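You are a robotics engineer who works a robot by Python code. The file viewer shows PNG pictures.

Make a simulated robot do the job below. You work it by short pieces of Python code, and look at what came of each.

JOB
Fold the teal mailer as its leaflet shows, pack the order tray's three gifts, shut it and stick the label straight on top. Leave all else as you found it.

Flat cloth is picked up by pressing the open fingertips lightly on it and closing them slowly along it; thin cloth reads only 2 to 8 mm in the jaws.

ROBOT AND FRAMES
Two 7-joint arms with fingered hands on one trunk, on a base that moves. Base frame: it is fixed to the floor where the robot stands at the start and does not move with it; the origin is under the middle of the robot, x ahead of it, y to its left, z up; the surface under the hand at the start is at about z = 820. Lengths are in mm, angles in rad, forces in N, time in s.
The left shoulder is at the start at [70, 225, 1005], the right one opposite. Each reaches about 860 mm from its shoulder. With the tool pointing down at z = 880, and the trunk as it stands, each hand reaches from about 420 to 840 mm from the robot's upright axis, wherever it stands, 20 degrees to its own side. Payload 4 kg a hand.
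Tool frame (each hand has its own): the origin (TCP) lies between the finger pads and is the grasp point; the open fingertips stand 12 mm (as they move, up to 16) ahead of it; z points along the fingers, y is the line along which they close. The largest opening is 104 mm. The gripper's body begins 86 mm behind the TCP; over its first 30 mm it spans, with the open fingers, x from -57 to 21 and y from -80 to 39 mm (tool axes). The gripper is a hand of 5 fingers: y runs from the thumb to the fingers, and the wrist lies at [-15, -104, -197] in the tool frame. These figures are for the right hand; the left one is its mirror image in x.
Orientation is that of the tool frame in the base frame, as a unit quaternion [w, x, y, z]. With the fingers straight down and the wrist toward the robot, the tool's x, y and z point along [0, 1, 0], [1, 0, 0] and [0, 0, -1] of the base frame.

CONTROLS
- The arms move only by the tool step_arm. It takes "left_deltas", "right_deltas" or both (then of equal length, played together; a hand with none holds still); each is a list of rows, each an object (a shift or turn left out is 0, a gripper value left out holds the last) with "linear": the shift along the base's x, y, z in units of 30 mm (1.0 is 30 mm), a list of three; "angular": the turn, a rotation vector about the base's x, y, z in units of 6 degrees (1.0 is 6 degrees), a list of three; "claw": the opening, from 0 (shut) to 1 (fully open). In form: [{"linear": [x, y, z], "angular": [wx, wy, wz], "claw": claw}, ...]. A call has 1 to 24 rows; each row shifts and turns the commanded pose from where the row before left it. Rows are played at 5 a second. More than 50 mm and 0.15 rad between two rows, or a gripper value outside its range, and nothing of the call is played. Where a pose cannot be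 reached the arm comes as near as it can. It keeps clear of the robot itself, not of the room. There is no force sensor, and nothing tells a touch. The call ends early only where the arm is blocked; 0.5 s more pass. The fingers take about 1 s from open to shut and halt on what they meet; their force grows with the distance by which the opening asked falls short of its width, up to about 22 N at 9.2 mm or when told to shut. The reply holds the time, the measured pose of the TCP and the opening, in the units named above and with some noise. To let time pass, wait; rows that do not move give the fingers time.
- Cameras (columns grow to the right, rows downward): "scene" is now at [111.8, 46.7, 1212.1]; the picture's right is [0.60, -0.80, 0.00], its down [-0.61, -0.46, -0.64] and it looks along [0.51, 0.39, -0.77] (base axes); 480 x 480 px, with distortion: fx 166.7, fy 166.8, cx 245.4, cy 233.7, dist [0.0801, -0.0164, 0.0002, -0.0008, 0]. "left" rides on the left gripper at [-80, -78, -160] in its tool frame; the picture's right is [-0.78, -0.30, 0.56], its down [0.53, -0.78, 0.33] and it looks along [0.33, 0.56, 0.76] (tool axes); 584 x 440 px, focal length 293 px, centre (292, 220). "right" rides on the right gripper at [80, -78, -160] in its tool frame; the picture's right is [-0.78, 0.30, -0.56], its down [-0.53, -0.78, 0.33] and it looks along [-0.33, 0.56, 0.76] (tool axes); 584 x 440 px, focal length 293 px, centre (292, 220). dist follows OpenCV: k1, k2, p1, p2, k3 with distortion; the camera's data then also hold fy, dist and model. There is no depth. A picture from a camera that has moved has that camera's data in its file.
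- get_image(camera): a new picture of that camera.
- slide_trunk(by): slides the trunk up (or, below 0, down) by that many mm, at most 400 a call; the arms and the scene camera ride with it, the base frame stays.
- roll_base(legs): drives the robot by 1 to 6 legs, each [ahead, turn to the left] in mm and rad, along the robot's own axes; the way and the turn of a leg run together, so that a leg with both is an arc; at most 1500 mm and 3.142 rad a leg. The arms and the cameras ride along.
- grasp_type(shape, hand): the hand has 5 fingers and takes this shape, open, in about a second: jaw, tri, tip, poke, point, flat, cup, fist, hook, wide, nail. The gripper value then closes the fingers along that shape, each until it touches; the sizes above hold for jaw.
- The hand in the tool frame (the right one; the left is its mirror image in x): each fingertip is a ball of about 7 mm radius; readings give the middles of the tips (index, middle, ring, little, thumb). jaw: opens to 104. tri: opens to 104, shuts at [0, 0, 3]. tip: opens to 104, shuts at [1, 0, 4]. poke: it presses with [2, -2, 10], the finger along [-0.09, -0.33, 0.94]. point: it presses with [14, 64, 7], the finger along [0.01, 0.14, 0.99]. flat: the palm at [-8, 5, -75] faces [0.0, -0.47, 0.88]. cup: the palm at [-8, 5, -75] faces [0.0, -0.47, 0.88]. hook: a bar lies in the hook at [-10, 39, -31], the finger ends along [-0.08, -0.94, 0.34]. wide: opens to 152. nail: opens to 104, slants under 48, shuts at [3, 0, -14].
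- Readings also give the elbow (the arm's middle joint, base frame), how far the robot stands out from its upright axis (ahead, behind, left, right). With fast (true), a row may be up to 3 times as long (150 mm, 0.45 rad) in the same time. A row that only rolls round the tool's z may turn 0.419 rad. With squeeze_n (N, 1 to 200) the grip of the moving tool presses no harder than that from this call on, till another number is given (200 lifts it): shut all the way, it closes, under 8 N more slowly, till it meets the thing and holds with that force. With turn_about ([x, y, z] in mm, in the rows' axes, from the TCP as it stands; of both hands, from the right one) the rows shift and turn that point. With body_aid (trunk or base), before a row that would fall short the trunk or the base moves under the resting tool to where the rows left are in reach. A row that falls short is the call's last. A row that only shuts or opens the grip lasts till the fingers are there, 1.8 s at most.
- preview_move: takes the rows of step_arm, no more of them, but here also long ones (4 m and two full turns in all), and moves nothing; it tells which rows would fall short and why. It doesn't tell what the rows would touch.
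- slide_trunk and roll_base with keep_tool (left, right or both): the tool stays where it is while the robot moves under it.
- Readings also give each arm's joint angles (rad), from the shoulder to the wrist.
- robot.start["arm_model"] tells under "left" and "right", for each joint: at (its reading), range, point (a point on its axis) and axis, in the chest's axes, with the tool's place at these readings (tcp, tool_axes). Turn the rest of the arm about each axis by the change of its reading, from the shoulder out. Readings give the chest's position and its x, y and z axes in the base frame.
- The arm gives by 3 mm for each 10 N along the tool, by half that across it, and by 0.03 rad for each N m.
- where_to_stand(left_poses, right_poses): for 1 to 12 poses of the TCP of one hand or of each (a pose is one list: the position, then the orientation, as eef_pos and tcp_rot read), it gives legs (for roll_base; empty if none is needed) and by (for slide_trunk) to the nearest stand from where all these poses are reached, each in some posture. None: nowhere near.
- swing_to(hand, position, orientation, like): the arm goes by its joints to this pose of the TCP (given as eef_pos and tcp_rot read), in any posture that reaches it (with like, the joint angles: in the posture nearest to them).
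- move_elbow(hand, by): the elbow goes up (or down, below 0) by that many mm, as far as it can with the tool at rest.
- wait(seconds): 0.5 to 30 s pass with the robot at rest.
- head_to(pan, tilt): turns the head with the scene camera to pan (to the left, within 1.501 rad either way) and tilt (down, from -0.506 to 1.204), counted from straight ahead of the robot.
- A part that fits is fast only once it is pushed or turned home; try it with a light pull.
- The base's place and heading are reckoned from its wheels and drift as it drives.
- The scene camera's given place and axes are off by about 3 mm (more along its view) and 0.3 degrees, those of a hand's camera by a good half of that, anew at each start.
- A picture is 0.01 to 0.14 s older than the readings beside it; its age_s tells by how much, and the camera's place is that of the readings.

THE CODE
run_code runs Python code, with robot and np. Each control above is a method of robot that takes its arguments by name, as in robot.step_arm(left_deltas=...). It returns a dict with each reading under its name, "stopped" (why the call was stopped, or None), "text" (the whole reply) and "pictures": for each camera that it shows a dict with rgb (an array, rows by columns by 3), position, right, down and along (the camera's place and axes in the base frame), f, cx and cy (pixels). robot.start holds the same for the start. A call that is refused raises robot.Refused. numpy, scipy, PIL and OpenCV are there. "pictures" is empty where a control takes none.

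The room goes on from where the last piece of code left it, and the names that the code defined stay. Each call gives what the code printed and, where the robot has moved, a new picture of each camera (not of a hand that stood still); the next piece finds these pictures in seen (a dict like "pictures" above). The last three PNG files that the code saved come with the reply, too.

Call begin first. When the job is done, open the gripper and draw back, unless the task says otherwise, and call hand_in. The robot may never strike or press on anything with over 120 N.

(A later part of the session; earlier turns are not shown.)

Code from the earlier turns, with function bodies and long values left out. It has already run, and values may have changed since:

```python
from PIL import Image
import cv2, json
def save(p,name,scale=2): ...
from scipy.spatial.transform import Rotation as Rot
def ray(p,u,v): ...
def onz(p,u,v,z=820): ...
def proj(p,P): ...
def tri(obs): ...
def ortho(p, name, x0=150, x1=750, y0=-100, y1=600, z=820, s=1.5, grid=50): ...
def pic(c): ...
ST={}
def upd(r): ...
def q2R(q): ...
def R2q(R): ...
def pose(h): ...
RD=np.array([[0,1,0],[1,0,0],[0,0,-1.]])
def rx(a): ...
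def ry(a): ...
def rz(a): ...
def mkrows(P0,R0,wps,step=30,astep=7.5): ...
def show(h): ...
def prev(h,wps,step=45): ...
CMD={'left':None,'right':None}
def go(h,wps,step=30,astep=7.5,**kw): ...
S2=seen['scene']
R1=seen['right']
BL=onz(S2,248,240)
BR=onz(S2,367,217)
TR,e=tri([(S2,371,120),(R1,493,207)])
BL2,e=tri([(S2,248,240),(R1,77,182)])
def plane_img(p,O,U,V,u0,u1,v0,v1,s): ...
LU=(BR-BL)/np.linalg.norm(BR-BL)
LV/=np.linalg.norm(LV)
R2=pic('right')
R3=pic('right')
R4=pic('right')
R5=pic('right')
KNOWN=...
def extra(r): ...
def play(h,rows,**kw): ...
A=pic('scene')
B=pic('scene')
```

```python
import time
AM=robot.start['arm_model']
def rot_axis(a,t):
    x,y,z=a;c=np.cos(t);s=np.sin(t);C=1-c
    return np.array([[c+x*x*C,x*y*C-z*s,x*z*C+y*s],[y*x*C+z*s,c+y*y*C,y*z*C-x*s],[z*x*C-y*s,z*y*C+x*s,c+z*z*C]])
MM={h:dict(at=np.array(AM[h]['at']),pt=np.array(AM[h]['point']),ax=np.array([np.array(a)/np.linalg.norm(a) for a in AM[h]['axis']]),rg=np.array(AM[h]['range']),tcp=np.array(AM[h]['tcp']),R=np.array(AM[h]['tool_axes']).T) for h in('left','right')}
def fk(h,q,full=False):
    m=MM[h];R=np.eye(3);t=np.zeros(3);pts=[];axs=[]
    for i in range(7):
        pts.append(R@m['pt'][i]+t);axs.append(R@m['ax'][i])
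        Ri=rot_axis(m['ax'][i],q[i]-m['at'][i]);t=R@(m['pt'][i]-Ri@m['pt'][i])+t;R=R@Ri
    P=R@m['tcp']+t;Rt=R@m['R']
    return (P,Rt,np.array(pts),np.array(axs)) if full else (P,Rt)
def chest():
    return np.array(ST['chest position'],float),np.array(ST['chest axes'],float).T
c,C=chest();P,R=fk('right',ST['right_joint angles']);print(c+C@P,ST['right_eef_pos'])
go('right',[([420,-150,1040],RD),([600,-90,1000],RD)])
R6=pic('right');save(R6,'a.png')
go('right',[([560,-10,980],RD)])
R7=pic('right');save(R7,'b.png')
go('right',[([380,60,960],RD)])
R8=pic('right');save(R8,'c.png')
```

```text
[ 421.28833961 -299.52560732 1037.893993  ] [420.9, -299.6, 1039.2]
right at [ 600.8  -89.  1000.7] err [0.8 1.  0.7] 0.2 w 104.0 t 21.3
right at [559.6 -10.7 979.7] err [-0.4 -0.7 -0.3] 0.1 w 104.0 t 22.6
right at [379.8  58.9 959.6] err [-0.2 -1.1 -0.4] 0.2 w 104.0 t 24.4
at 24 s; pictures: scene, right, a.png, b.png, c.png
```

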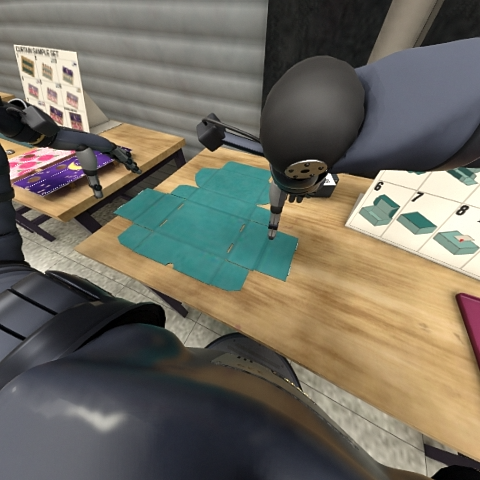

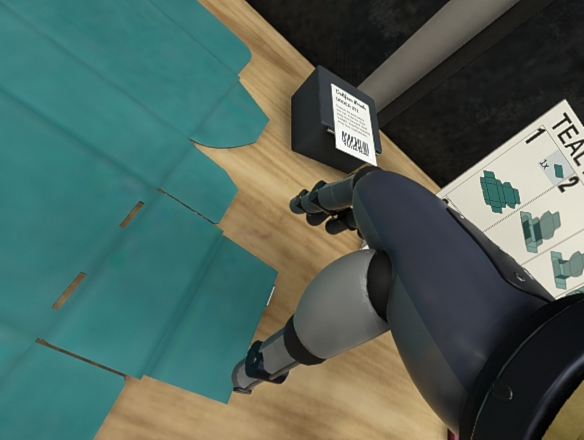

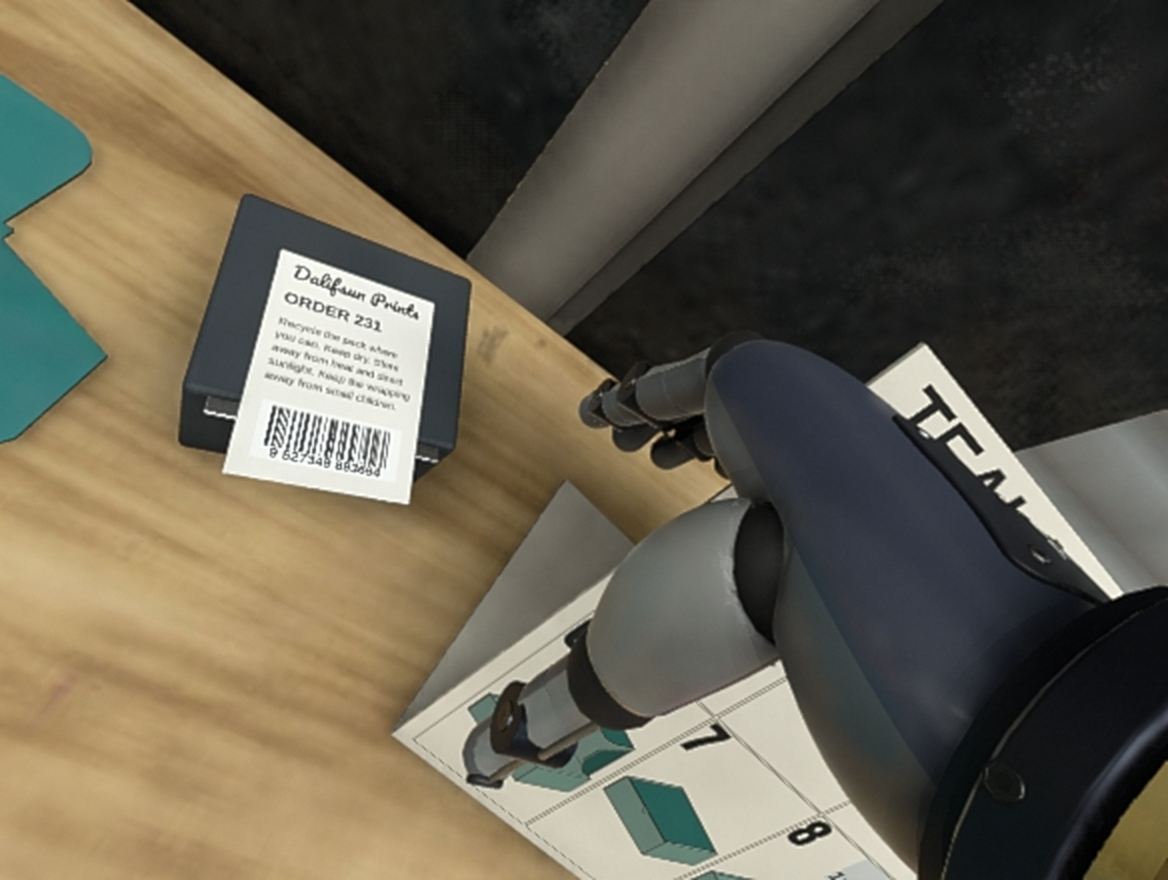

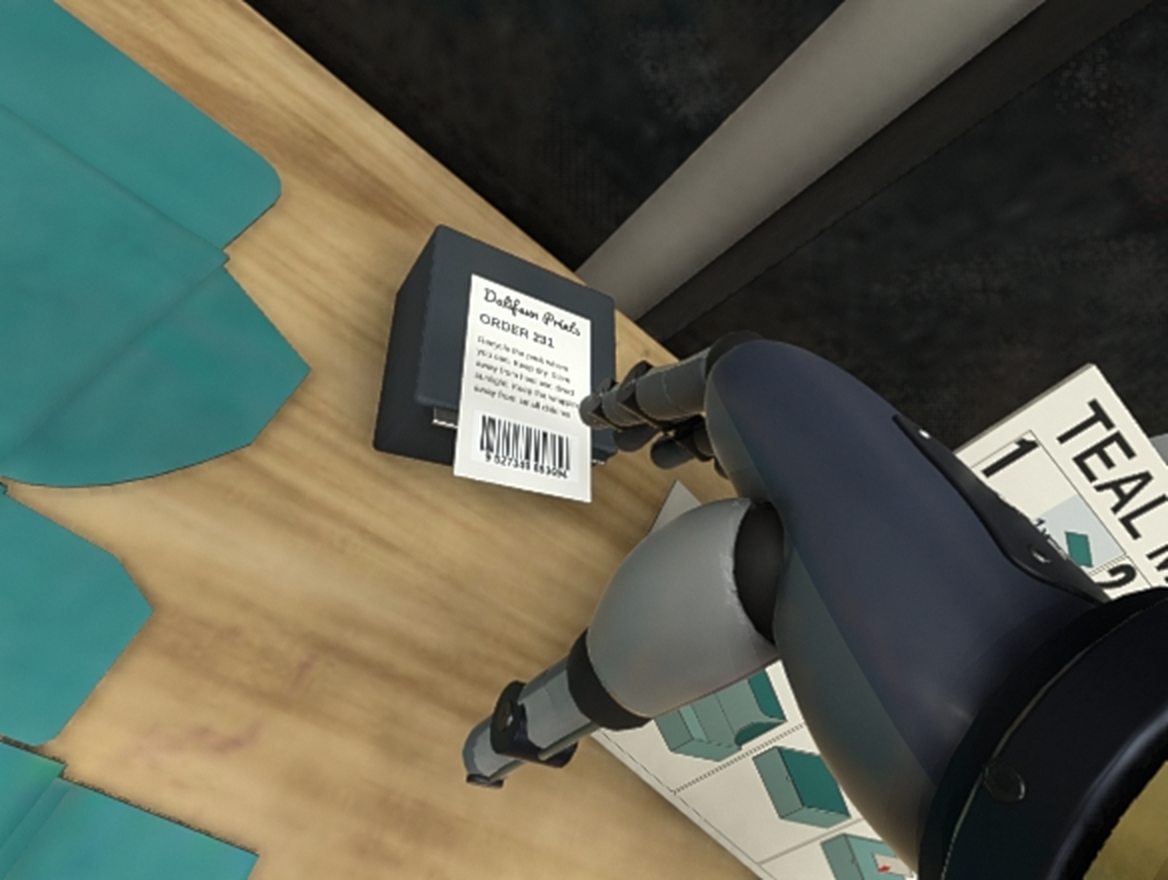

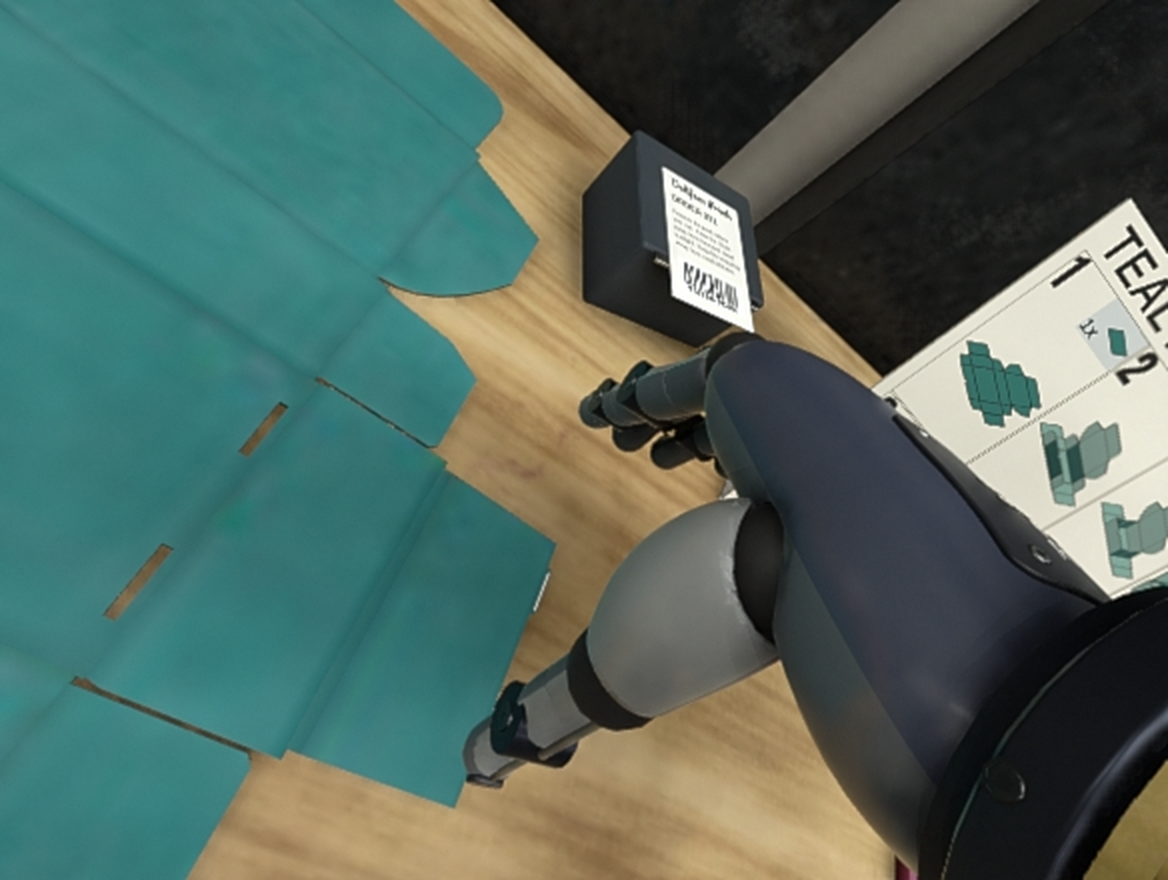

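```python
def t2(*obs,s=2):
    X,e=tri([(p,(u+.5)/s-.5,(v+.5)/s-.5) for p,u,v in obs]); return X.round(1),e
print('wing',t2((R6,107,356),(R7,310,371),(R8,538,240)))
print('wing notch',t2((R6,7,236),(R7,226,265),(R8,478,157)))
print('ear',t2((R7,154,611),(R8,476,380)))
print('inner',t2((R7,257,855),(R8,555,544)))
print('spine',t2((R7,66,763),(R8,447,461)))
print('printer foot',t2((R6,179,441),(R7,374,446),(R8,584,299)))
print('leaflet foot',t2((R6,568,481),(R7,677,482)))
for n,o in dict(TL=((R6,281,250),(R7,472,275),(R8,662,167)),TR=((R6,435,302),(R7,590,319),(R8,735,211)),BL=((R6,222,472),(R7,454,474),(R8,672,297)),BR=((R6,410,503),(R7,591,501),(R8,754,333))).items(): print(n,t2(*o))
ortho(R8,'a.png',250,700,-20,300,z=822,s=2.5)
```

```text
wing (array([648.6,  99.7, 821.9]), [0.2, 0.7, 0.9])
wing notch (array([676.6, 165.8, 822.4]), [0.4, 1.3, 1.8])
ear (array([511.2,  90.2, 823.3]), [0.8, 0.8])
inner (array([444.2,   2.3, 823.5]), [0.7, 0.7])
spine (array([453.5,  82.8, 824.1]), [0.6, 0.6])
printer foot (array([627.7,  49.7, 824.1]), [0.3, 0.6, 0.3])
leaflet foot (array([ 732.7, -157.2,  822.9]), [0.2, 0.2])
TL (array([710. ,  58.7, 895.5]), [0.6, 0.7, 0.8])
TR (array([739.6, -12.9, 894.8]), [0.6, 1.1, 0.7])
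BL (array([603.3,  17.7, 895. ]), [0.6, 0.9, 0.4])
BR (array([630.7, -53.8, 896.2]), [0.3, 0.6, 0.3])
at 24 s; pictures: a.png
```

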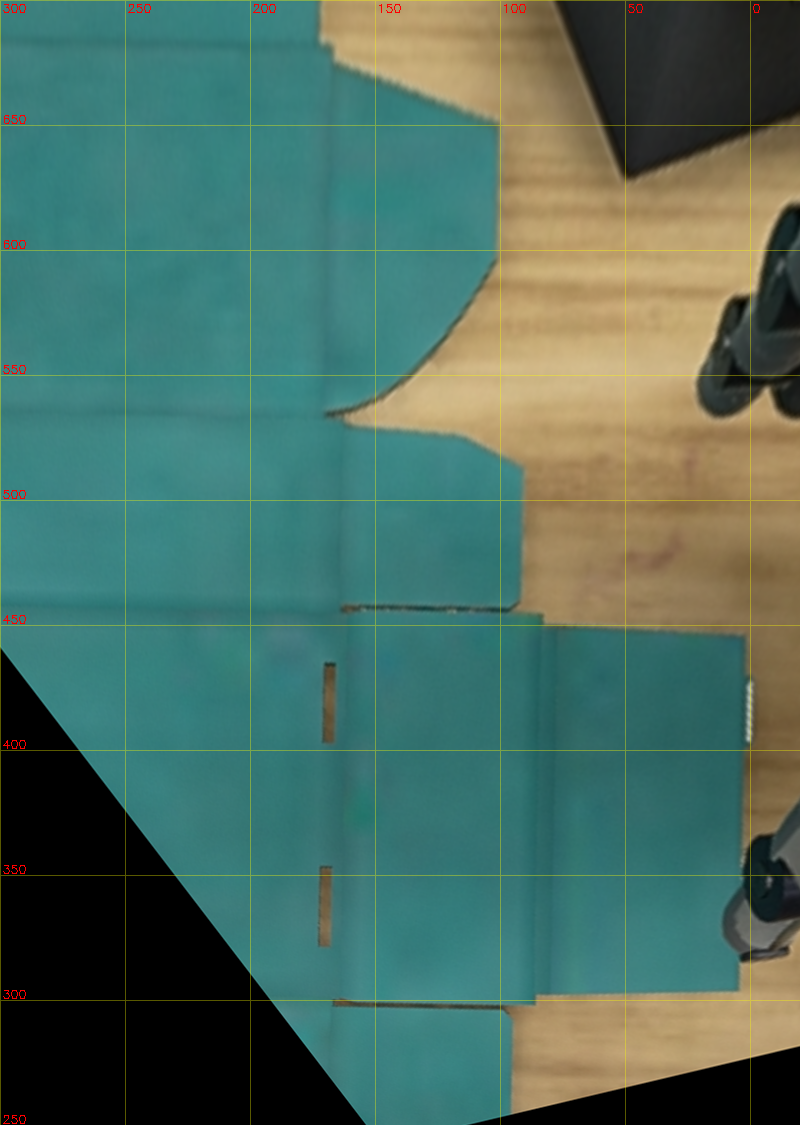

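```python
go('right',[([400,-150,1020],RD)])
go('left',[([380,400,1020],RD)])
r=upd(robot.slide_trunk(by=150)); print(extra(r))
r=upd(robot.roll_base(legs=[[-330,0]])); print(extra(r),ST['robot x, y, heading'])
x,y,h=ST['robot x, y, heading']
tx,ty,th=-200,292,-0.022
a=np.arctan2(ty-y,tx-x);d=np.hypot(ty-y,tx-x);print(a,d)
r=upd(robot.roll_base(legs=[[0,float(a-h)],[float(d),0],[0,float(th-a)]])); print(extra(r),ST['robot x, y, heading'])
upd(robot.head_to(pan=0,tilt=0.9))
show('left');show('right')
S=pic('scene'); ortho(S,'a.png',100,850,-200,700,z=822,s=1.2)
```

```text
right at [ 399.9 -149.4 1019.5] err [-0.1  0.6 -0.5] 0.1 w 104.0 t 26.4
left at [ 379.7  401.2 1018.7] err [-0.3  1.2 -1.3] 0.2 w 103.6 t 27.9
[]
[] [-323.3, -2.6, 0.002]
1.1744154981951145 319.3619420031135
[] [-203.4, 296.4, -0.009]
left P [ 182.2  687.3 1171.1] y [ 1.   -0.01  0.  ] z [ 0.  0. -1.] w 103.6 q [-0.04  1.57  0.85  2.1   1.65 -1.71  0.54] el [-113.4, 847.2, 1169.0]
right P [ 195.4  140.1 1170.1] y [ 1.   -0.01  0.  ] z [ 0.  0. -1.] w 104.0 q [ 2.15  0.86 -1.37  2.24 -1.51  1.71 -1.76] el [51.7, -171.9, 1287.4]
at 42 s; pictures: scene, right, left, a.png
```

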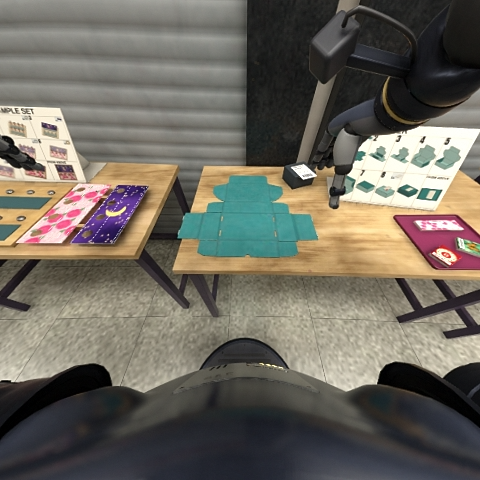

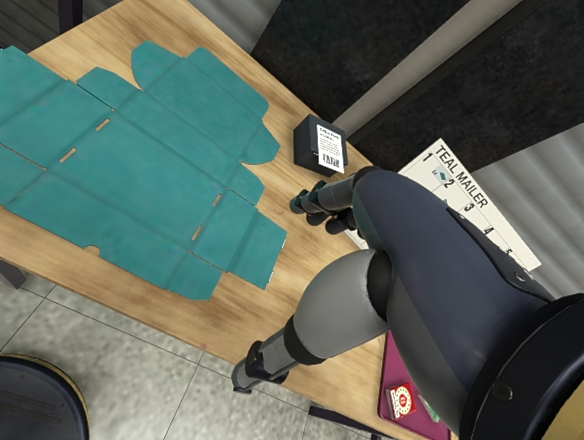

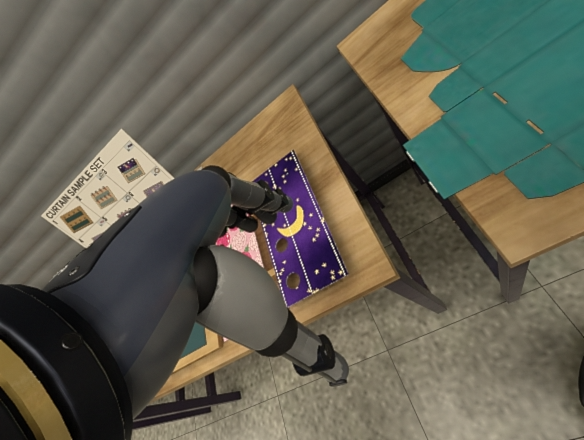

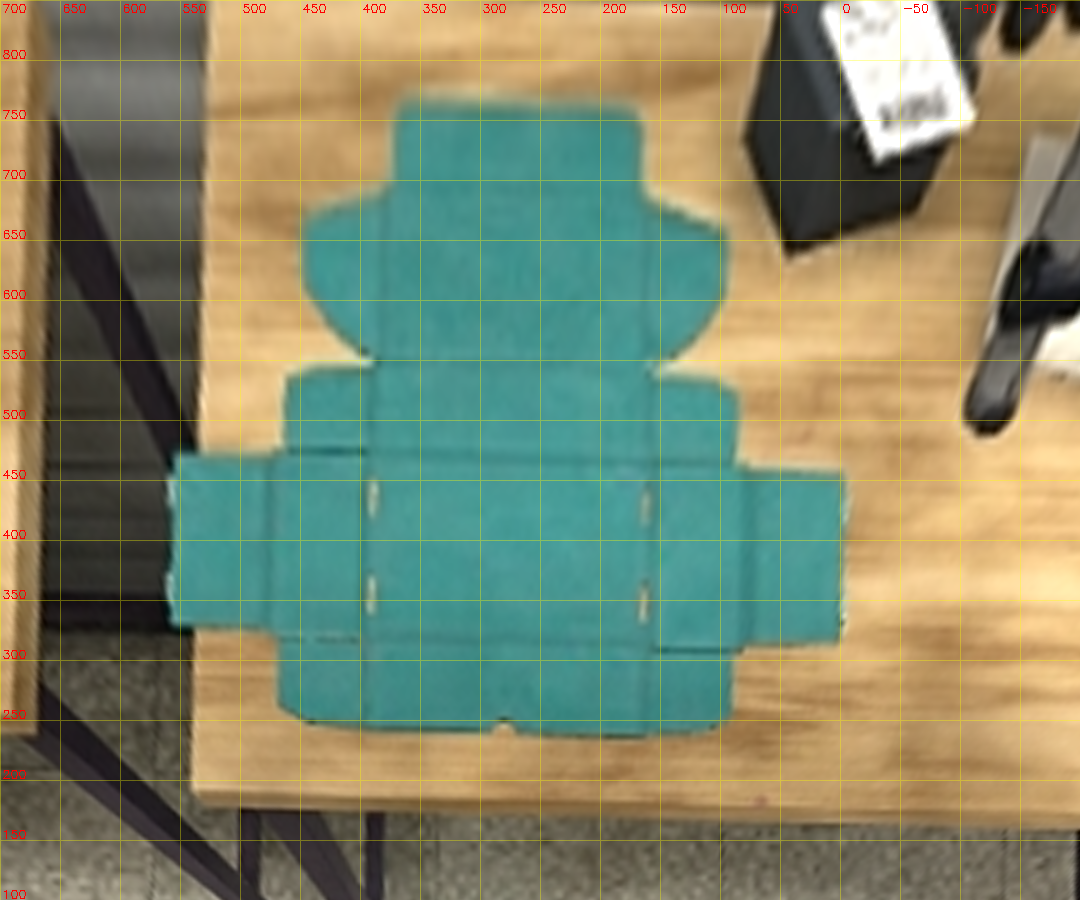

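```python
Rr=rz(80)@RD
print(prev('right',[([190,300,1120],Rr)])['text'])
go('right',[([190,300,1120],Rr)])
upd(robot.head_to(pan=-0.1,tilt=0.55))
ims=[];SH={}
def crop(p,P,half,s=3):
    u,v=proj(p,P);u=int(u);v=int(v)
    im=Image.fromarray(p['rgb']).crop((u-half,v-half,u+half,v+half)); return im.resize((int(2*half*s),int(2*half*s)),Image.LANCZOS)
def sheet(ims,name,n=4):
    w,h=ims[0].size;m=(len(ims)+n-1)//n;S=Image.new('RGB',(w*n,h*m))
    for i,im in enumerate(ims): S.paste(im,((i%n)*w,(i//n)*h))
    S.save(name)
for sh,cl in [('jaw',0),('nail',0.45),('nail',0.2),('nail',0),('poke',None),('point',None),('flat',None),('hook',None),('tip',0.3),('tip',0),('tri',0),('fist',None)]:
    if ST['right_shape']!=sh: upd(robot.grasp_type(shape=sh,hand='right'))
    if cl is not None: upd(robot.step_arm(right_deltas=[{'claw':cl}]))
    print(sh,cl,ST['right_grip_width'],ST['right_fingertips']); SH[(sh,cl)]=ST['right_fingertips']
    p=pic('scene');P,R=pose('right');ims.append(crop(p,P+R@[0,0,-55],65,2.6))
sheet(ims,'a.png')
```

```text
every row is in reach
right fingertips at the last pose, as now bent (base frame): [[195.0, 356.0, 1116.0], [211.0, 354.0, 1115.0], [228.0, 351.0, 1119.0], [243.0, 346.0, 1138.0], [180.0, 240.0, 1117.0]]
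right at [ 190.8  298.5 1117.5] err [ 0.8 -1.5 -2.5] 0.4 w 104.0 t 45.1
jaw 0 0.0 [[5.6, 4.1, 4.1], [-11.1, 3.6, 3.9], [-26.7, 3.4, -0.8], [-43.3, 5.8, -12.8], [-0.8, -7.2, 4.3]]
nail 0.45 46.2 [[0.9, 29.8, -14.0], [-8.9, -3.5, -47.0], [-25.7, -7.4, -56.1], [-36.2, -8.0, -62.4], [1.0, -31.0, -14.8]]
nail 0.2 20.4 [[3.0, 15.8, -14.0], [-9.0, -3.9, -47.3], [-25.5, -7.4, -56.5], [-36.2, -8.0, -62.4], [1.7, -18.0, -15.4]]
nail 0 0.1 [[4.0, 4.6, -13.5], [-9.0, -3.9, -47.3], [-25.0, -8.1, -55.3], [-36.9, -8.8, -61.9], [2.0, -6.5, -14.2]]
poke None 0.1 [[0.9, 6.8, 4.0], [-8.8, -3.6, -40.5], [-24.9, -6.8, -51.8], [-39.1, -9.2, -54.8], [10.3, 0.1, -39.7]]
point None 96.0 [[14.1, 63.1, -0.9], [-10.3, -8.1, -51.9], [-24.4, -10.9, -57.0], [-37.9, -11.9, -60.7], [14.9, 40.0, -25.2]]
flat None 96.0 [[11.2, 92.8, -21.4], [-10.8, 101.7, -16.5], [-32.4, 89.2, -15.0], [-56.0, 68.4, -28.3], [39.3, 56.5, -46.4]]
hook None 40.2 [[7.2, 34.0, -16.0], [-10.0, 40.4, -8.9], [-28.8, 35.1, -15.4], [-48.2, 26.5, -27.8], [49.8, 48.9, -43.2]]
tip 0.3 29.0 [[0.7, 21.1, 3.3], [-9.0, -4.3, -47.2], [-24.6, -7.0, -55.9], [-35.9, -7.6, -61.9], [-0.1, -21.9, 3.1]]
tip 0 0.1 [[1.5, 3.9, 3.9], [-9.2, -3.9, -50.5], [-25.6, -7.1, -58.4], [-36.2, -8.3, -64.7], [-1.6, -5.5, 3.3]]
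tri 0 0.2 [[9.4, 3.7, 4.3], [-9.3, 4.0, 3.4], [-25.7, -7.6, -55.8], [-36.1, -7.8, -61.9], [-0.2, -8.2, 4.4]]
fist None 0.2 [[4.6, -6.9, -53.2], [-10.0, -7.4, -52.2], [-25.6, -10.4, -59.4], [-37.4, -12.5, -61.0], [20.7, 20.3, -18.0]]
at 73 s; pictures: scene, right, a.png
```

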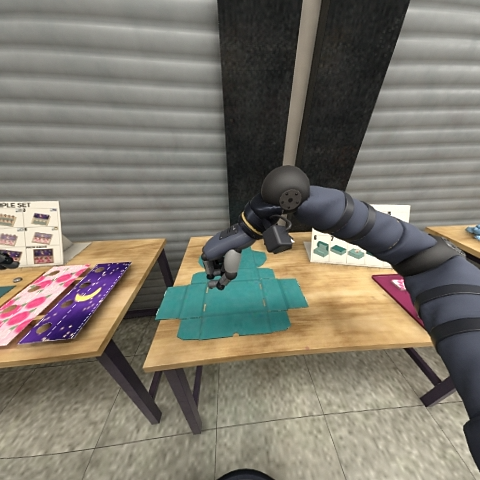

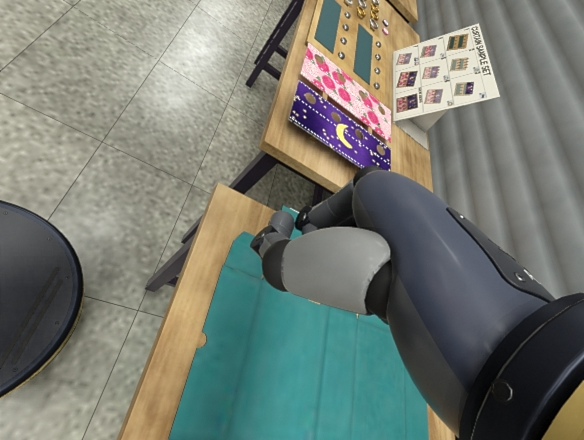

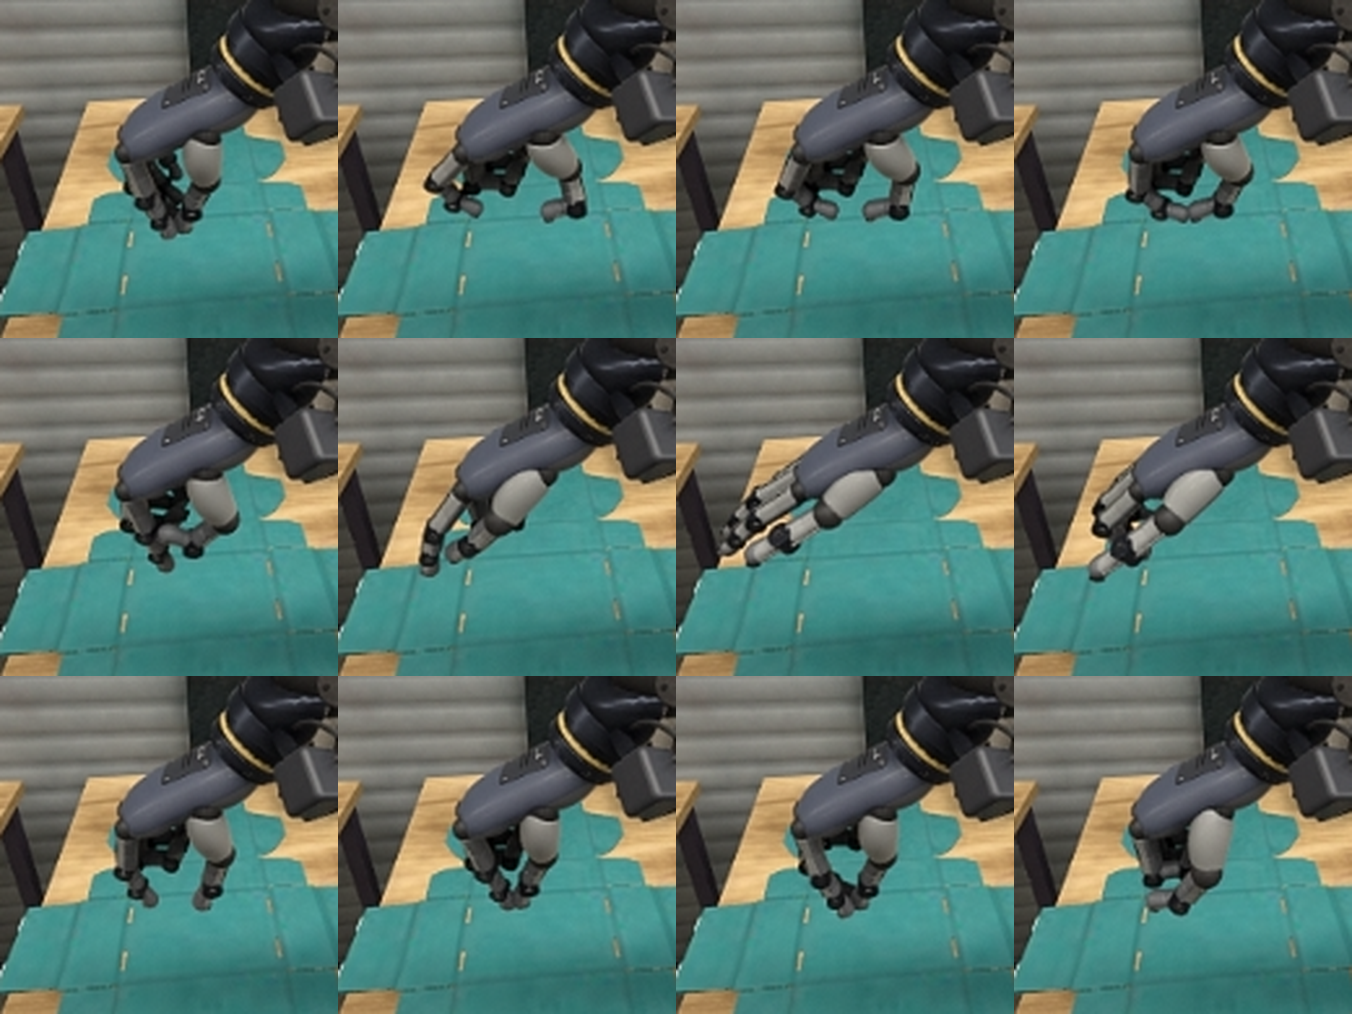

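```python
upd(robot.grasp_type(shape='nail',hand='right'))
ims=[]
for cl in [1,0.8,0.6,0.45,0.2,0]:
    upd(robot.step_arm(right_deltas=[{'claw':cl}]))
    print(cl,ST['right_grip_width'],ST['right_fingertips'][0],ST['right_fingertips'][4])
    p=pic('right');P,R=pose('right');ims.append(crop(p,P+R@[0,-15,-20],110,2))
sheet(ims,'a.png',3)
```

```text
1 96.5 [0.2, 58.0, 1.6] [-0.1, -60.0, 2.0]
0.8 83.1 [-0.8, 42.5, 5.4] [0.3, -44.2, 3.7]
0.6 62.5 [-0.1, 38.3, -2.9] [0.7, -39.2, -4.1]
0.45 47.1 [1.3, 31.1, -14.3] [0.9, -30.9, -13.6]
0.2 19.9 [2.2, 17.1, -12.7] [2.3, -19.1, -16.0]
0 0.0 [3.9, 5.4, -12.8] [2.1, -6.5, -14.9]
at 82 s; pictures: scene, a.png
```

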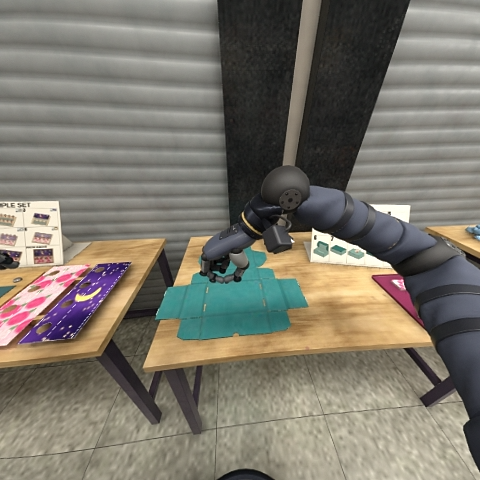

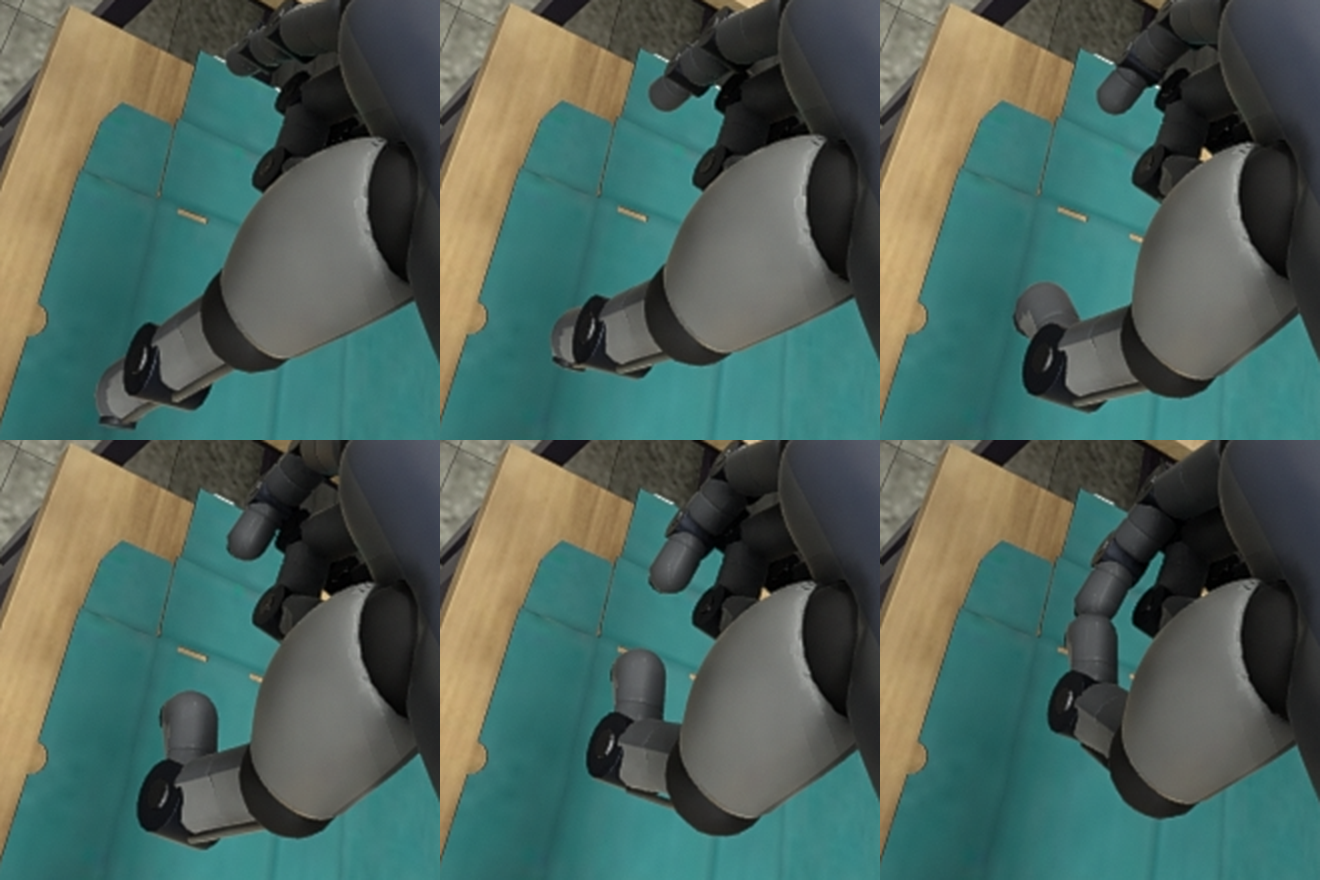

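```python
def ik(h,P,R,q0,cc=None,it=60):
    c,C=cc or chest(); Pl=C.T@(np.array(P,float)-c); Rl=C.T@R; q=np.array(q0,float); rg=MM[h]['rg']
    for k in range(it):
        p,r,pts,axs=fk(h,q,True)
        e=np.r_[(Pl-p)/300,Rot.from_matrix(Rl@r.T).as_rotvec()]
        if np.linalg.norm(e)<1e-3: break
        J=np.vstack([np.cross(axs,p-pts).T/300,axs.T])
        w=np.ones(7)
        for rep in range(2):
            Jw=J*w; dq=w*(Jw.T@np.linalg.solve(Jw@Jw.T+1e-3*np.eye(6),e))
            w=np.where(((q<=rg[:,0]+1e-6)&(dq<0))|((q>=rg[:,1]-1e-6)&(dq>0)),0,w)
        m=np.abs(dq).max()
        if m>0.4: dq*=0.4/m
        q=np.clip(q+dq,rg[:,0],rg[:,1])
    return q,np.linalg.norm(e),c+C@pts[3]
def iks(h,P,R,n=25,cc=None,top=4,pr=True):
    rg=MM[h]['rg'];out=[];rs=np.random.RandomState(0)
    for i in range(n):
        q0=np.array(ST[h+'_joint angles']) if i==0 else rs.uniform(rg[:,0]*.8,rg[:,1]*.8)
        q,e,el=ik(h,P,R,q0,cc)
        if e<2e-3: out.append((float(np.minimum(q-rg[:,0],rg[:,1]-q).min()),q,el))
    out.sort(key=lambda t:-t[0])
    if pr:
        for m,q,el in out[:top]: print('  m',round(m,2),q.round(2),'el',el.round(0))
        if not out: print('  none')
    return out
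def Rzy(z,y):
    z=np.array(z,float);z/=np.linalg.norm(z);y=np.array(y,float);y-=z*(y@z);y/=np.linalg.norm(y);return np.stack([np.cross(y,z),y,z],1)
def campose(h,P,R):
    s=1 if h=='right' else -1
    return dict(position=P+R@np.array([80*s,-78,-160.]),right=R@np.array([-0.78,0.30*s,-0.56*s]),down=R@np.array([-0.53*s,-0.78,0.33]),along=R@np.array([-0.33*s,0.56,0.76]),f=293.,cx=292.,cy=220.)
PL=np.array([250,470,1080.]);RL=rz(-20)@RD
cp=campose('left',PL,RL);print(cp)
d=cp['along']+0.55*cp['right']-0.1*cp['down'];d/=np.linalg.norm(d);T=cp['position']+130*d;print(d,T)
Rr=Rzy(np.cross(-d,np.cross([0.2,1,0],-d)),np.cross(np.cross(-d,np.cross([0.2,1,0],-d)),-d));print(Rr.round(2))
iks('right',T,Rr);iks('left',PL,RL)
show('right')
```

```text
{'position': array([ 149.34236411,  421.50216152, 1240.        ]), 'right': array([-0.5486835, -0.6303542, -0.56     ]), 'down': array([-0.55168957,  0.7648128 , -0.33      ]), 'along': array([ 0.63909451,  0.11856728, -0.76      ]), 'f': 293.0, 'cx': 292.0, 'cy': 220.0}
[ 0.34186813 -0.26532318 -0.90151527] [ 193.78522159  387.01014812 1122.80301441]
[[-0.34  0.9   0.27]
 [ 0.27 -0.18  0.95]
 [ 0.9   0.39 -0.18]]
  m 0.03 [ 0.91  0.45 -1.26  2.48 -0.29 -1.12  2.26] el [107. -64. 977.]
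  m 0.03 [ 0.58  0.3  -0.99  2.48 -0.19 -1.04  1.86] el [ 47. -18. 898.]
  m 0.03 [ 0.18 -0.06 -0.7   2.48  0.02 -0.99  1.2 ] el [-61.  97. 839.]
  m 0.03 [-0.05 -0.36 -0.58  2.48  0.17 -1.02  0.73] el [-133.  193.  854.]
  m 0.26 [-0.43  2.26  0.67  2.26  1.63 -0.81  0.91] el [ -23.  761. 1354.]
  m 0.26 [-0.46  2.24  0.71  2.26  1.61 -0.85  0.91] el [ -19.  766. 1345.]
  m 0.26 [-0.43  2.26  0.68  2.26  1.63 -0.82  0.91] el [ -22.  762. 1353.]
  m 0.26 [ 1.59  1.05 -1.15  2.26 -1.77  1.48 -2.29] el [  51.  792. 1172.]
right P [ 189.5  297.8 1119.2] y [0.18 0.98 0.  ] z [-0.  0. -1.] w 0.0 q [ 1.6   0.52 -1.09  2.   -1.4   1.37 -3.01] el [158.3, -85.8, 1180.1]
at 82 s; pictures: none, as the robot has not moved
```

```python
def sync(h=None):
    for k in (['left','right'] if h is None else [h]): CMD[k]=pose(k)
def interp(P0,R0,P1,R1,n):
    rv=Rot.from_matrix(R1@R0.T).as_rotvec()
    return [(P0+(P1-P0)*(i+1)/n,Rot.from_rotvec(rv*(i+1)/n).as_matrix()@R0) for i in range(n)]
def nsteps(P0,R0,P1,R1,step,astep):
    return max(1,int(np.ceil(max(np.linalg.norm(P1-P0)/step,np.degrees(Rot.from_matrix(R1@R0.T).magnitude())/astep)-1e-6)))
def expand(L,Rt,step,astep):
    W={h:w for h,w in(('left',L),('right',Rt)) if w is not None}
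    n=max(len(w) for w in W.values()); cur={h:CMD[h] for h in W}; out={h:[] for h in W}
    for i in range(n):
        tg={};cl={}
        for h,w in W.items():
            x=w[i] if i<len(w) else (None,)
            tg[h]=(cur[h][0] if x[0] is None else np.array(x[0],float), cur[h][1] if len(x)<2 or x[1] is None else x[1]); cl[h]=x[2] if len(x)>2 else None
        k=max(nsteps(*cur[h],*tg[h],step,astep) for h in W)
        for h in W:
            out[h]+=[(P,R,cl[h]) for P,R in interp(*cur[h],*tg[h],k)]; cur[h]=tg[h]
    return out
def torows(h,seq):
    P0,R0=CMD[h];rows=[]
    for P,R,c in seq:
        row={'linear':[float(x) for x in (P-P0)/30],'angular':[float(x) for x in np.degrees(Rot.from_matrix(R@R0.T).as_rotvec())/6]}
        if c is not None: row['claw']=float(c)
        rows.append(row);P0,R0=P,R
    return rows
def tips(h):
    P,R=pose(h); return P+np.array(ST[h+'_fingertips'])@R.T
def err(h):
    P,R=pose(h); return P-CMD[h][0], np.degrees(Rot.from_matrix(R@CMD[h][1].T).as_rotvec())
def rep(h):
    e,a=err(h); print(h[0].upper(),pose(h)[0].round(1),'err',e.round(1),a.round(1),'w',ST[h+'_grip_width'],'t',ST['time_s'])
class Halt(Exception): pass
def mv(L=None,R=None,step=30,astep=7.5,quiet=False,**kw):
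    seq=expand(L,R,step,astep); n=len(next(iter(seq.values())))
    for i in range(0,n,24):
        a={h+'_deltas':torows(h,s[i:i+24]) for h,s in seq.items()}
        r=upd(robot.step_arm(**a,**kw)); ex=extra(r)
        for h,s in seq.items(): CMD[h]=s[i:i+24][-1][:2]
        if ex: print('NOTE',ex)
        if r['stopped'] or any('short' in l for l in ex) or any(np.linalg.norm(err(h)[0])>18 for h in seq):
            print('STOPPED',r['stopped']); [rep(h) for h in seq]; [sync(h) for h in seq]; raise Halt()
    if not quiet: [rep(h) for h in seq]
    return r
def pv(L=None,R=None):
    for st,a in((45,8),(90,16),(200,35)):
        seq=expand(L,R,st,a)
        if len(next(iter(seq.values())))<=24: break
    r=robot.preview_move(**{h+'_deltas':torows(h,s) for h,s in seq.items()})
    t=[l for l in r['text'].split('\n') if 'fingertips' not in l]; print('PV',t); return t==['every row is in reach']
def shape(h,s,cl=None):
    if ST[h+'_shape']!=s: upd(robot.grasp_type(shape=s,hand=h))
    if cl is not None: upd(robot.step_arm(**{h+'_deltas':[{'claw':float(cl)}]}))
def wait(s=0.5): upd(robot.wait(seconds=s))
wait(); sync()
shape('right','nail',0.45)
pv(R=[([230,120,1020],rz(10)@RD)]); mv(R=[([230,120,1020],rz(10)@RD)])
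pv(L=[([330,470,1000],rz(-20)@RD)]); mv(L=[([330,470,1000],rz(-20)@RD)])
wait(); rep('left');rep('right');show('left');show('right')
upd(robot.head_to(pan=0,tilt=0.8))
A=pic('left');B=pic('right')
ortho(A,'a.png',150,650,100,600,z=822,s=2);ortho(B,'b.png',150,650,-50,450,z=822,s=2)
```

```text
PV ['every row is in reach']
R [ 231.1  121.6 1019.4] err [ 1.1  1.6 -0.6] [-0.1 -0.1  0.1] w 45.2 t 86.0
PV ['every row is in reach']
L [ 328.9  470.1 1001. ] err [-1.1  0.1  1. ] [-0.2  0.1  0. ] w 103.6 t 89.3
L [ 329.1  469.9 1001. ] err [-0.9 -0.1  1. ] [-0.2  0.1  0. ] w 103.6 t 89.8
R [ 231.6  121.8 1019.7] err [ 1.6  1.8 -0.3] [-0.4 -0.1  0.1] w 45.2 t 89.8
left P [ 329.1  469.9 1001. ] y [ 0.94 -0.34 -0.  ] z [-0. -0. -1.] w 103.6 q [-0.8   2.34  0.73  2.04  1.39 -0.69  0.96] el [53.5, 744.1, 1312.7]
right P [ 231.6  121.8 1019.7] y [0.98 0.18 0.  ] z [ 0.   -0.01 -1.  ] w 45.2 q [ 1.48  1.   -1.23  2.39 -2.01  1.53 -2.  ] el [50.8, -205.3, 1147.6]
at 91 s; pictures: scene, right, left, a.png, b.png
```

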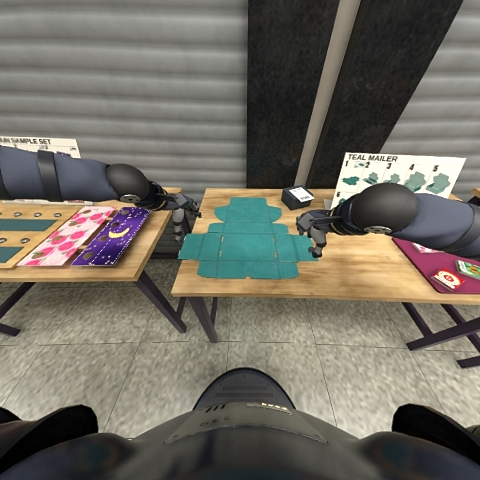

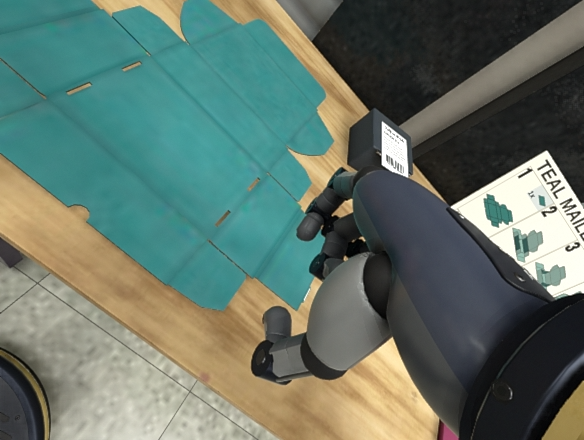

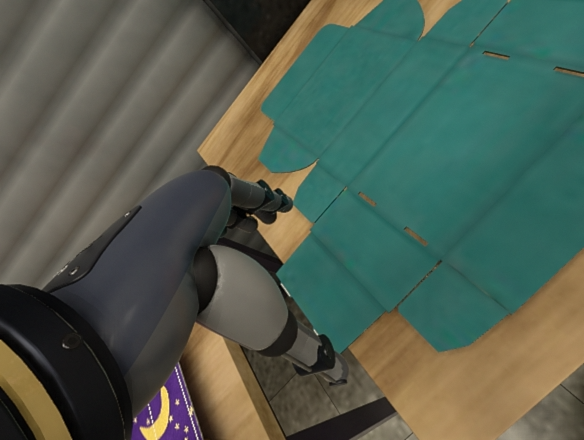

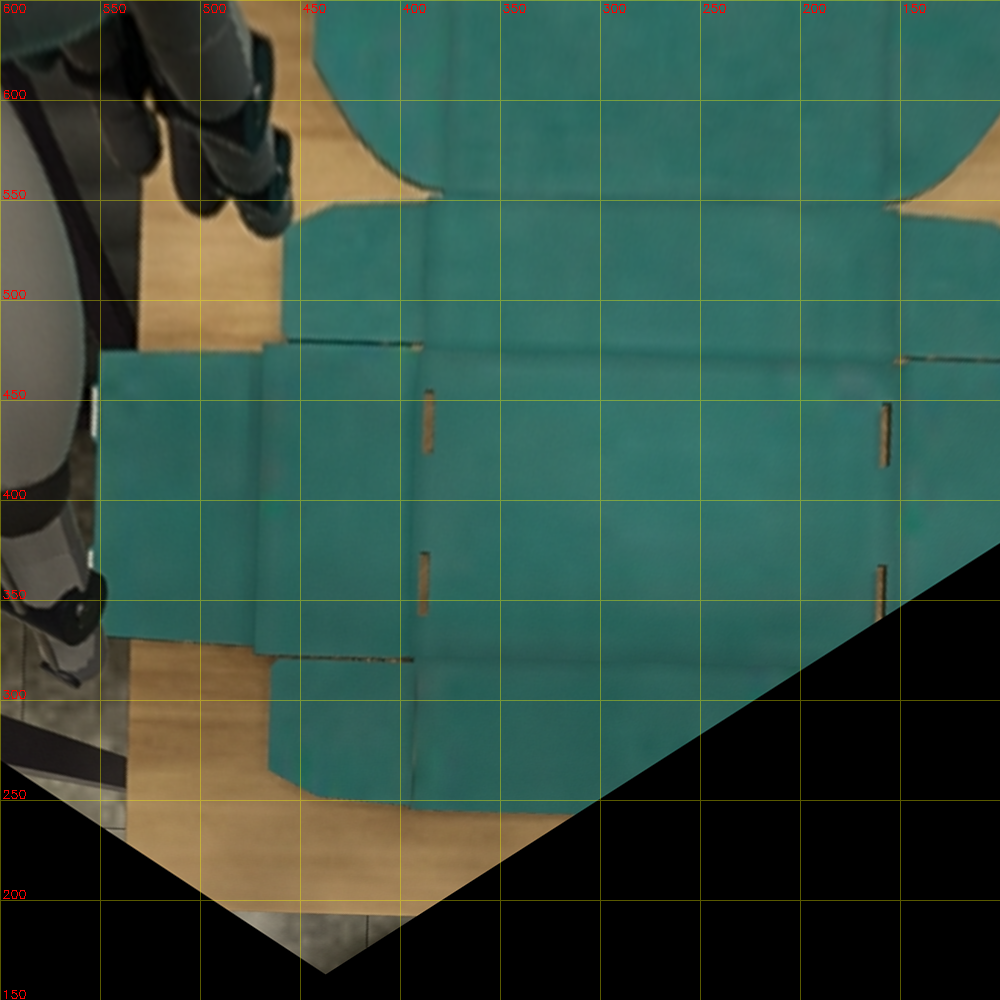

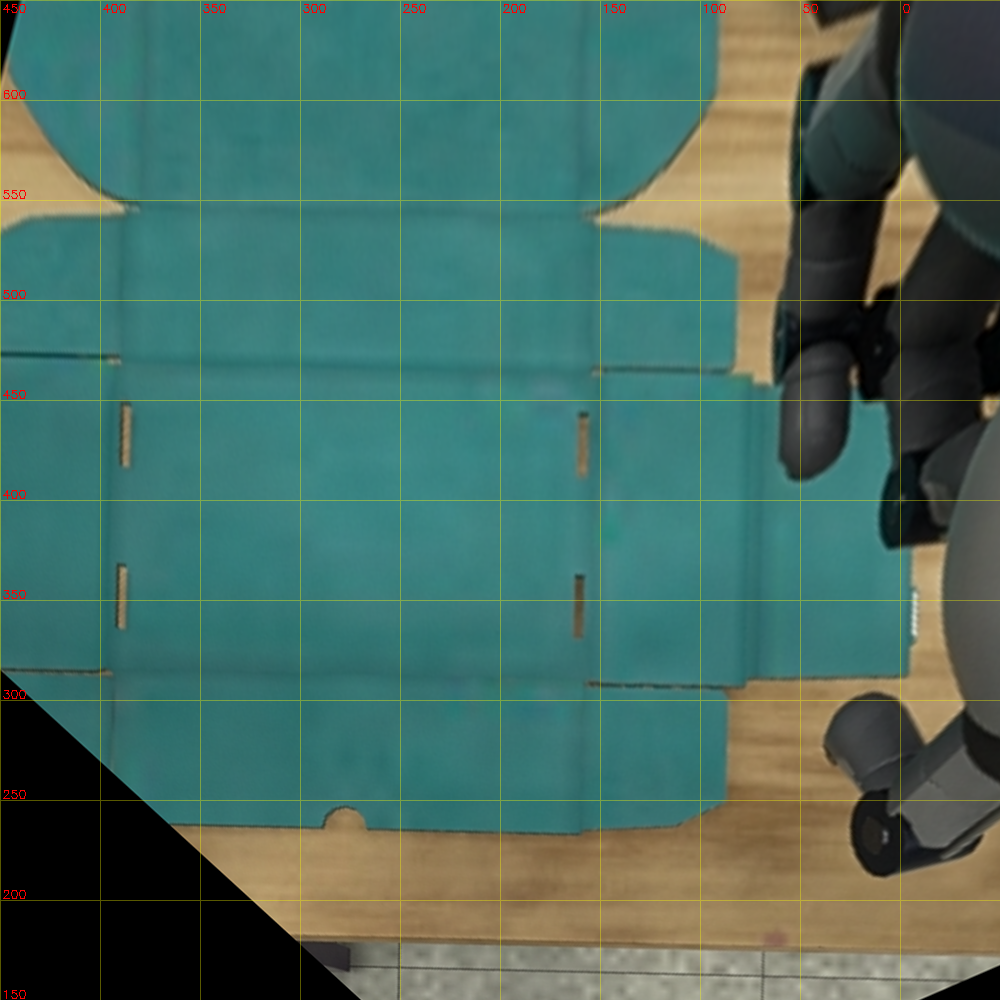

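```python
CAL=[('left',A,pose('left')),('right',B,pose('right'))]
SLOT=np.array([[436,386.5,822],[355,388.5,822],[430,158,822],[349,160,822]],float)
def trymv(h,wps,**kw):
    a={'L' if h=='left' else 'R':wps}
    if pv(**a): mv(**a,**kw); return True
    return False
mv(L=[([300,560,1050],rz(-20)@RD)])
for P,R in [([330,130,960],rz(0)@RD),([330,110,1000],rz(35)@RD),([390,110,960],rz(60)@RD),([400,130,1000],rz(-25)@RD),([380,160,980],rz(20)@ry(-20)@RD),([300,170,1000],rz(20)@ry(15)@RD),([380,180,1060],rz(10)@rx(15)@RD)]:
    if trymv('right',[(P,R)],quiet=True):
        wait(); CAL.append(('right',pic('right'),pose('right')))
mv(R=[([280,0,1050],rz(20)@RD)])
for P,R in [([330,420,960],rz(0)@RD),([330,440,1000],rz(-35)@RD),([390,440,960],rz(-60)@RD),([400,420,1000],rz(25)@RD),([380,390,980],rz(-20)@ry(-20)@RD),([300,380,1000],rz(-20)@ry(15)@RD),([380,370,1060],rz(-10)@rx(-15)@RD)]:
    if trymv('left',[(P,R)],quiet=True):
        wait(); CAL.append(('left',pic('left'),pose('left')))
ims=[]
for h,p,_ in CAL:
    im=p['rgb'].copy()
    for u,v in proj(p,SLOT): cv2.circle(im,(int(u),int(v)),3,(255,0,0),-1)
    ims.append(Image.fromarray(im).resize((365,275)))
sheet(ims,'a.png',4)
```

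```text
L [ 299.7  559.7 1049.4] err [-0.3 -0.3 -0.6] [-0.3  0.1  0. ] w 103.6 t 92.2
PV ['every row is in reach']
PV ['every row is in reach']
PV ['right hand would fall short: row 2, 3, 4 (row 2: joint 7 at its end (1 is at the shoulder); short by 13.0 mm and 0.087 rad; another posture of the arm reaches the last pose; with body_aid the robot looks for a place from which the rows are in reach)']
PV ['every row is in reach']
PV ['every row is in reach']
PV ['every row is in reach']
PV ['every row is in reach']
R [ 281.    -1.3 1048.7] err [ 1.  -1.3 -1.3] [-0.2 -0.   0.1] w 45.3 t 107.1
PV ['every row is in reach']
PV ['every row is in reach']
PV ['every row is in reach']
PV ['left hand would fall short: row 10, 11 (row 10: joint 1, 2 at its end (1 is at the shoulder); short by 3.0 mm and 0.087 rad; another posture of the arm reaches the last pose; with body_aid the robot looks for a place from which the rows are in reach)']
PV ['every row is in reach']
PV ['every row is in reach']
PV ['every row is in reach']
at 120 s; pictures: scene, right, left, a.png
```

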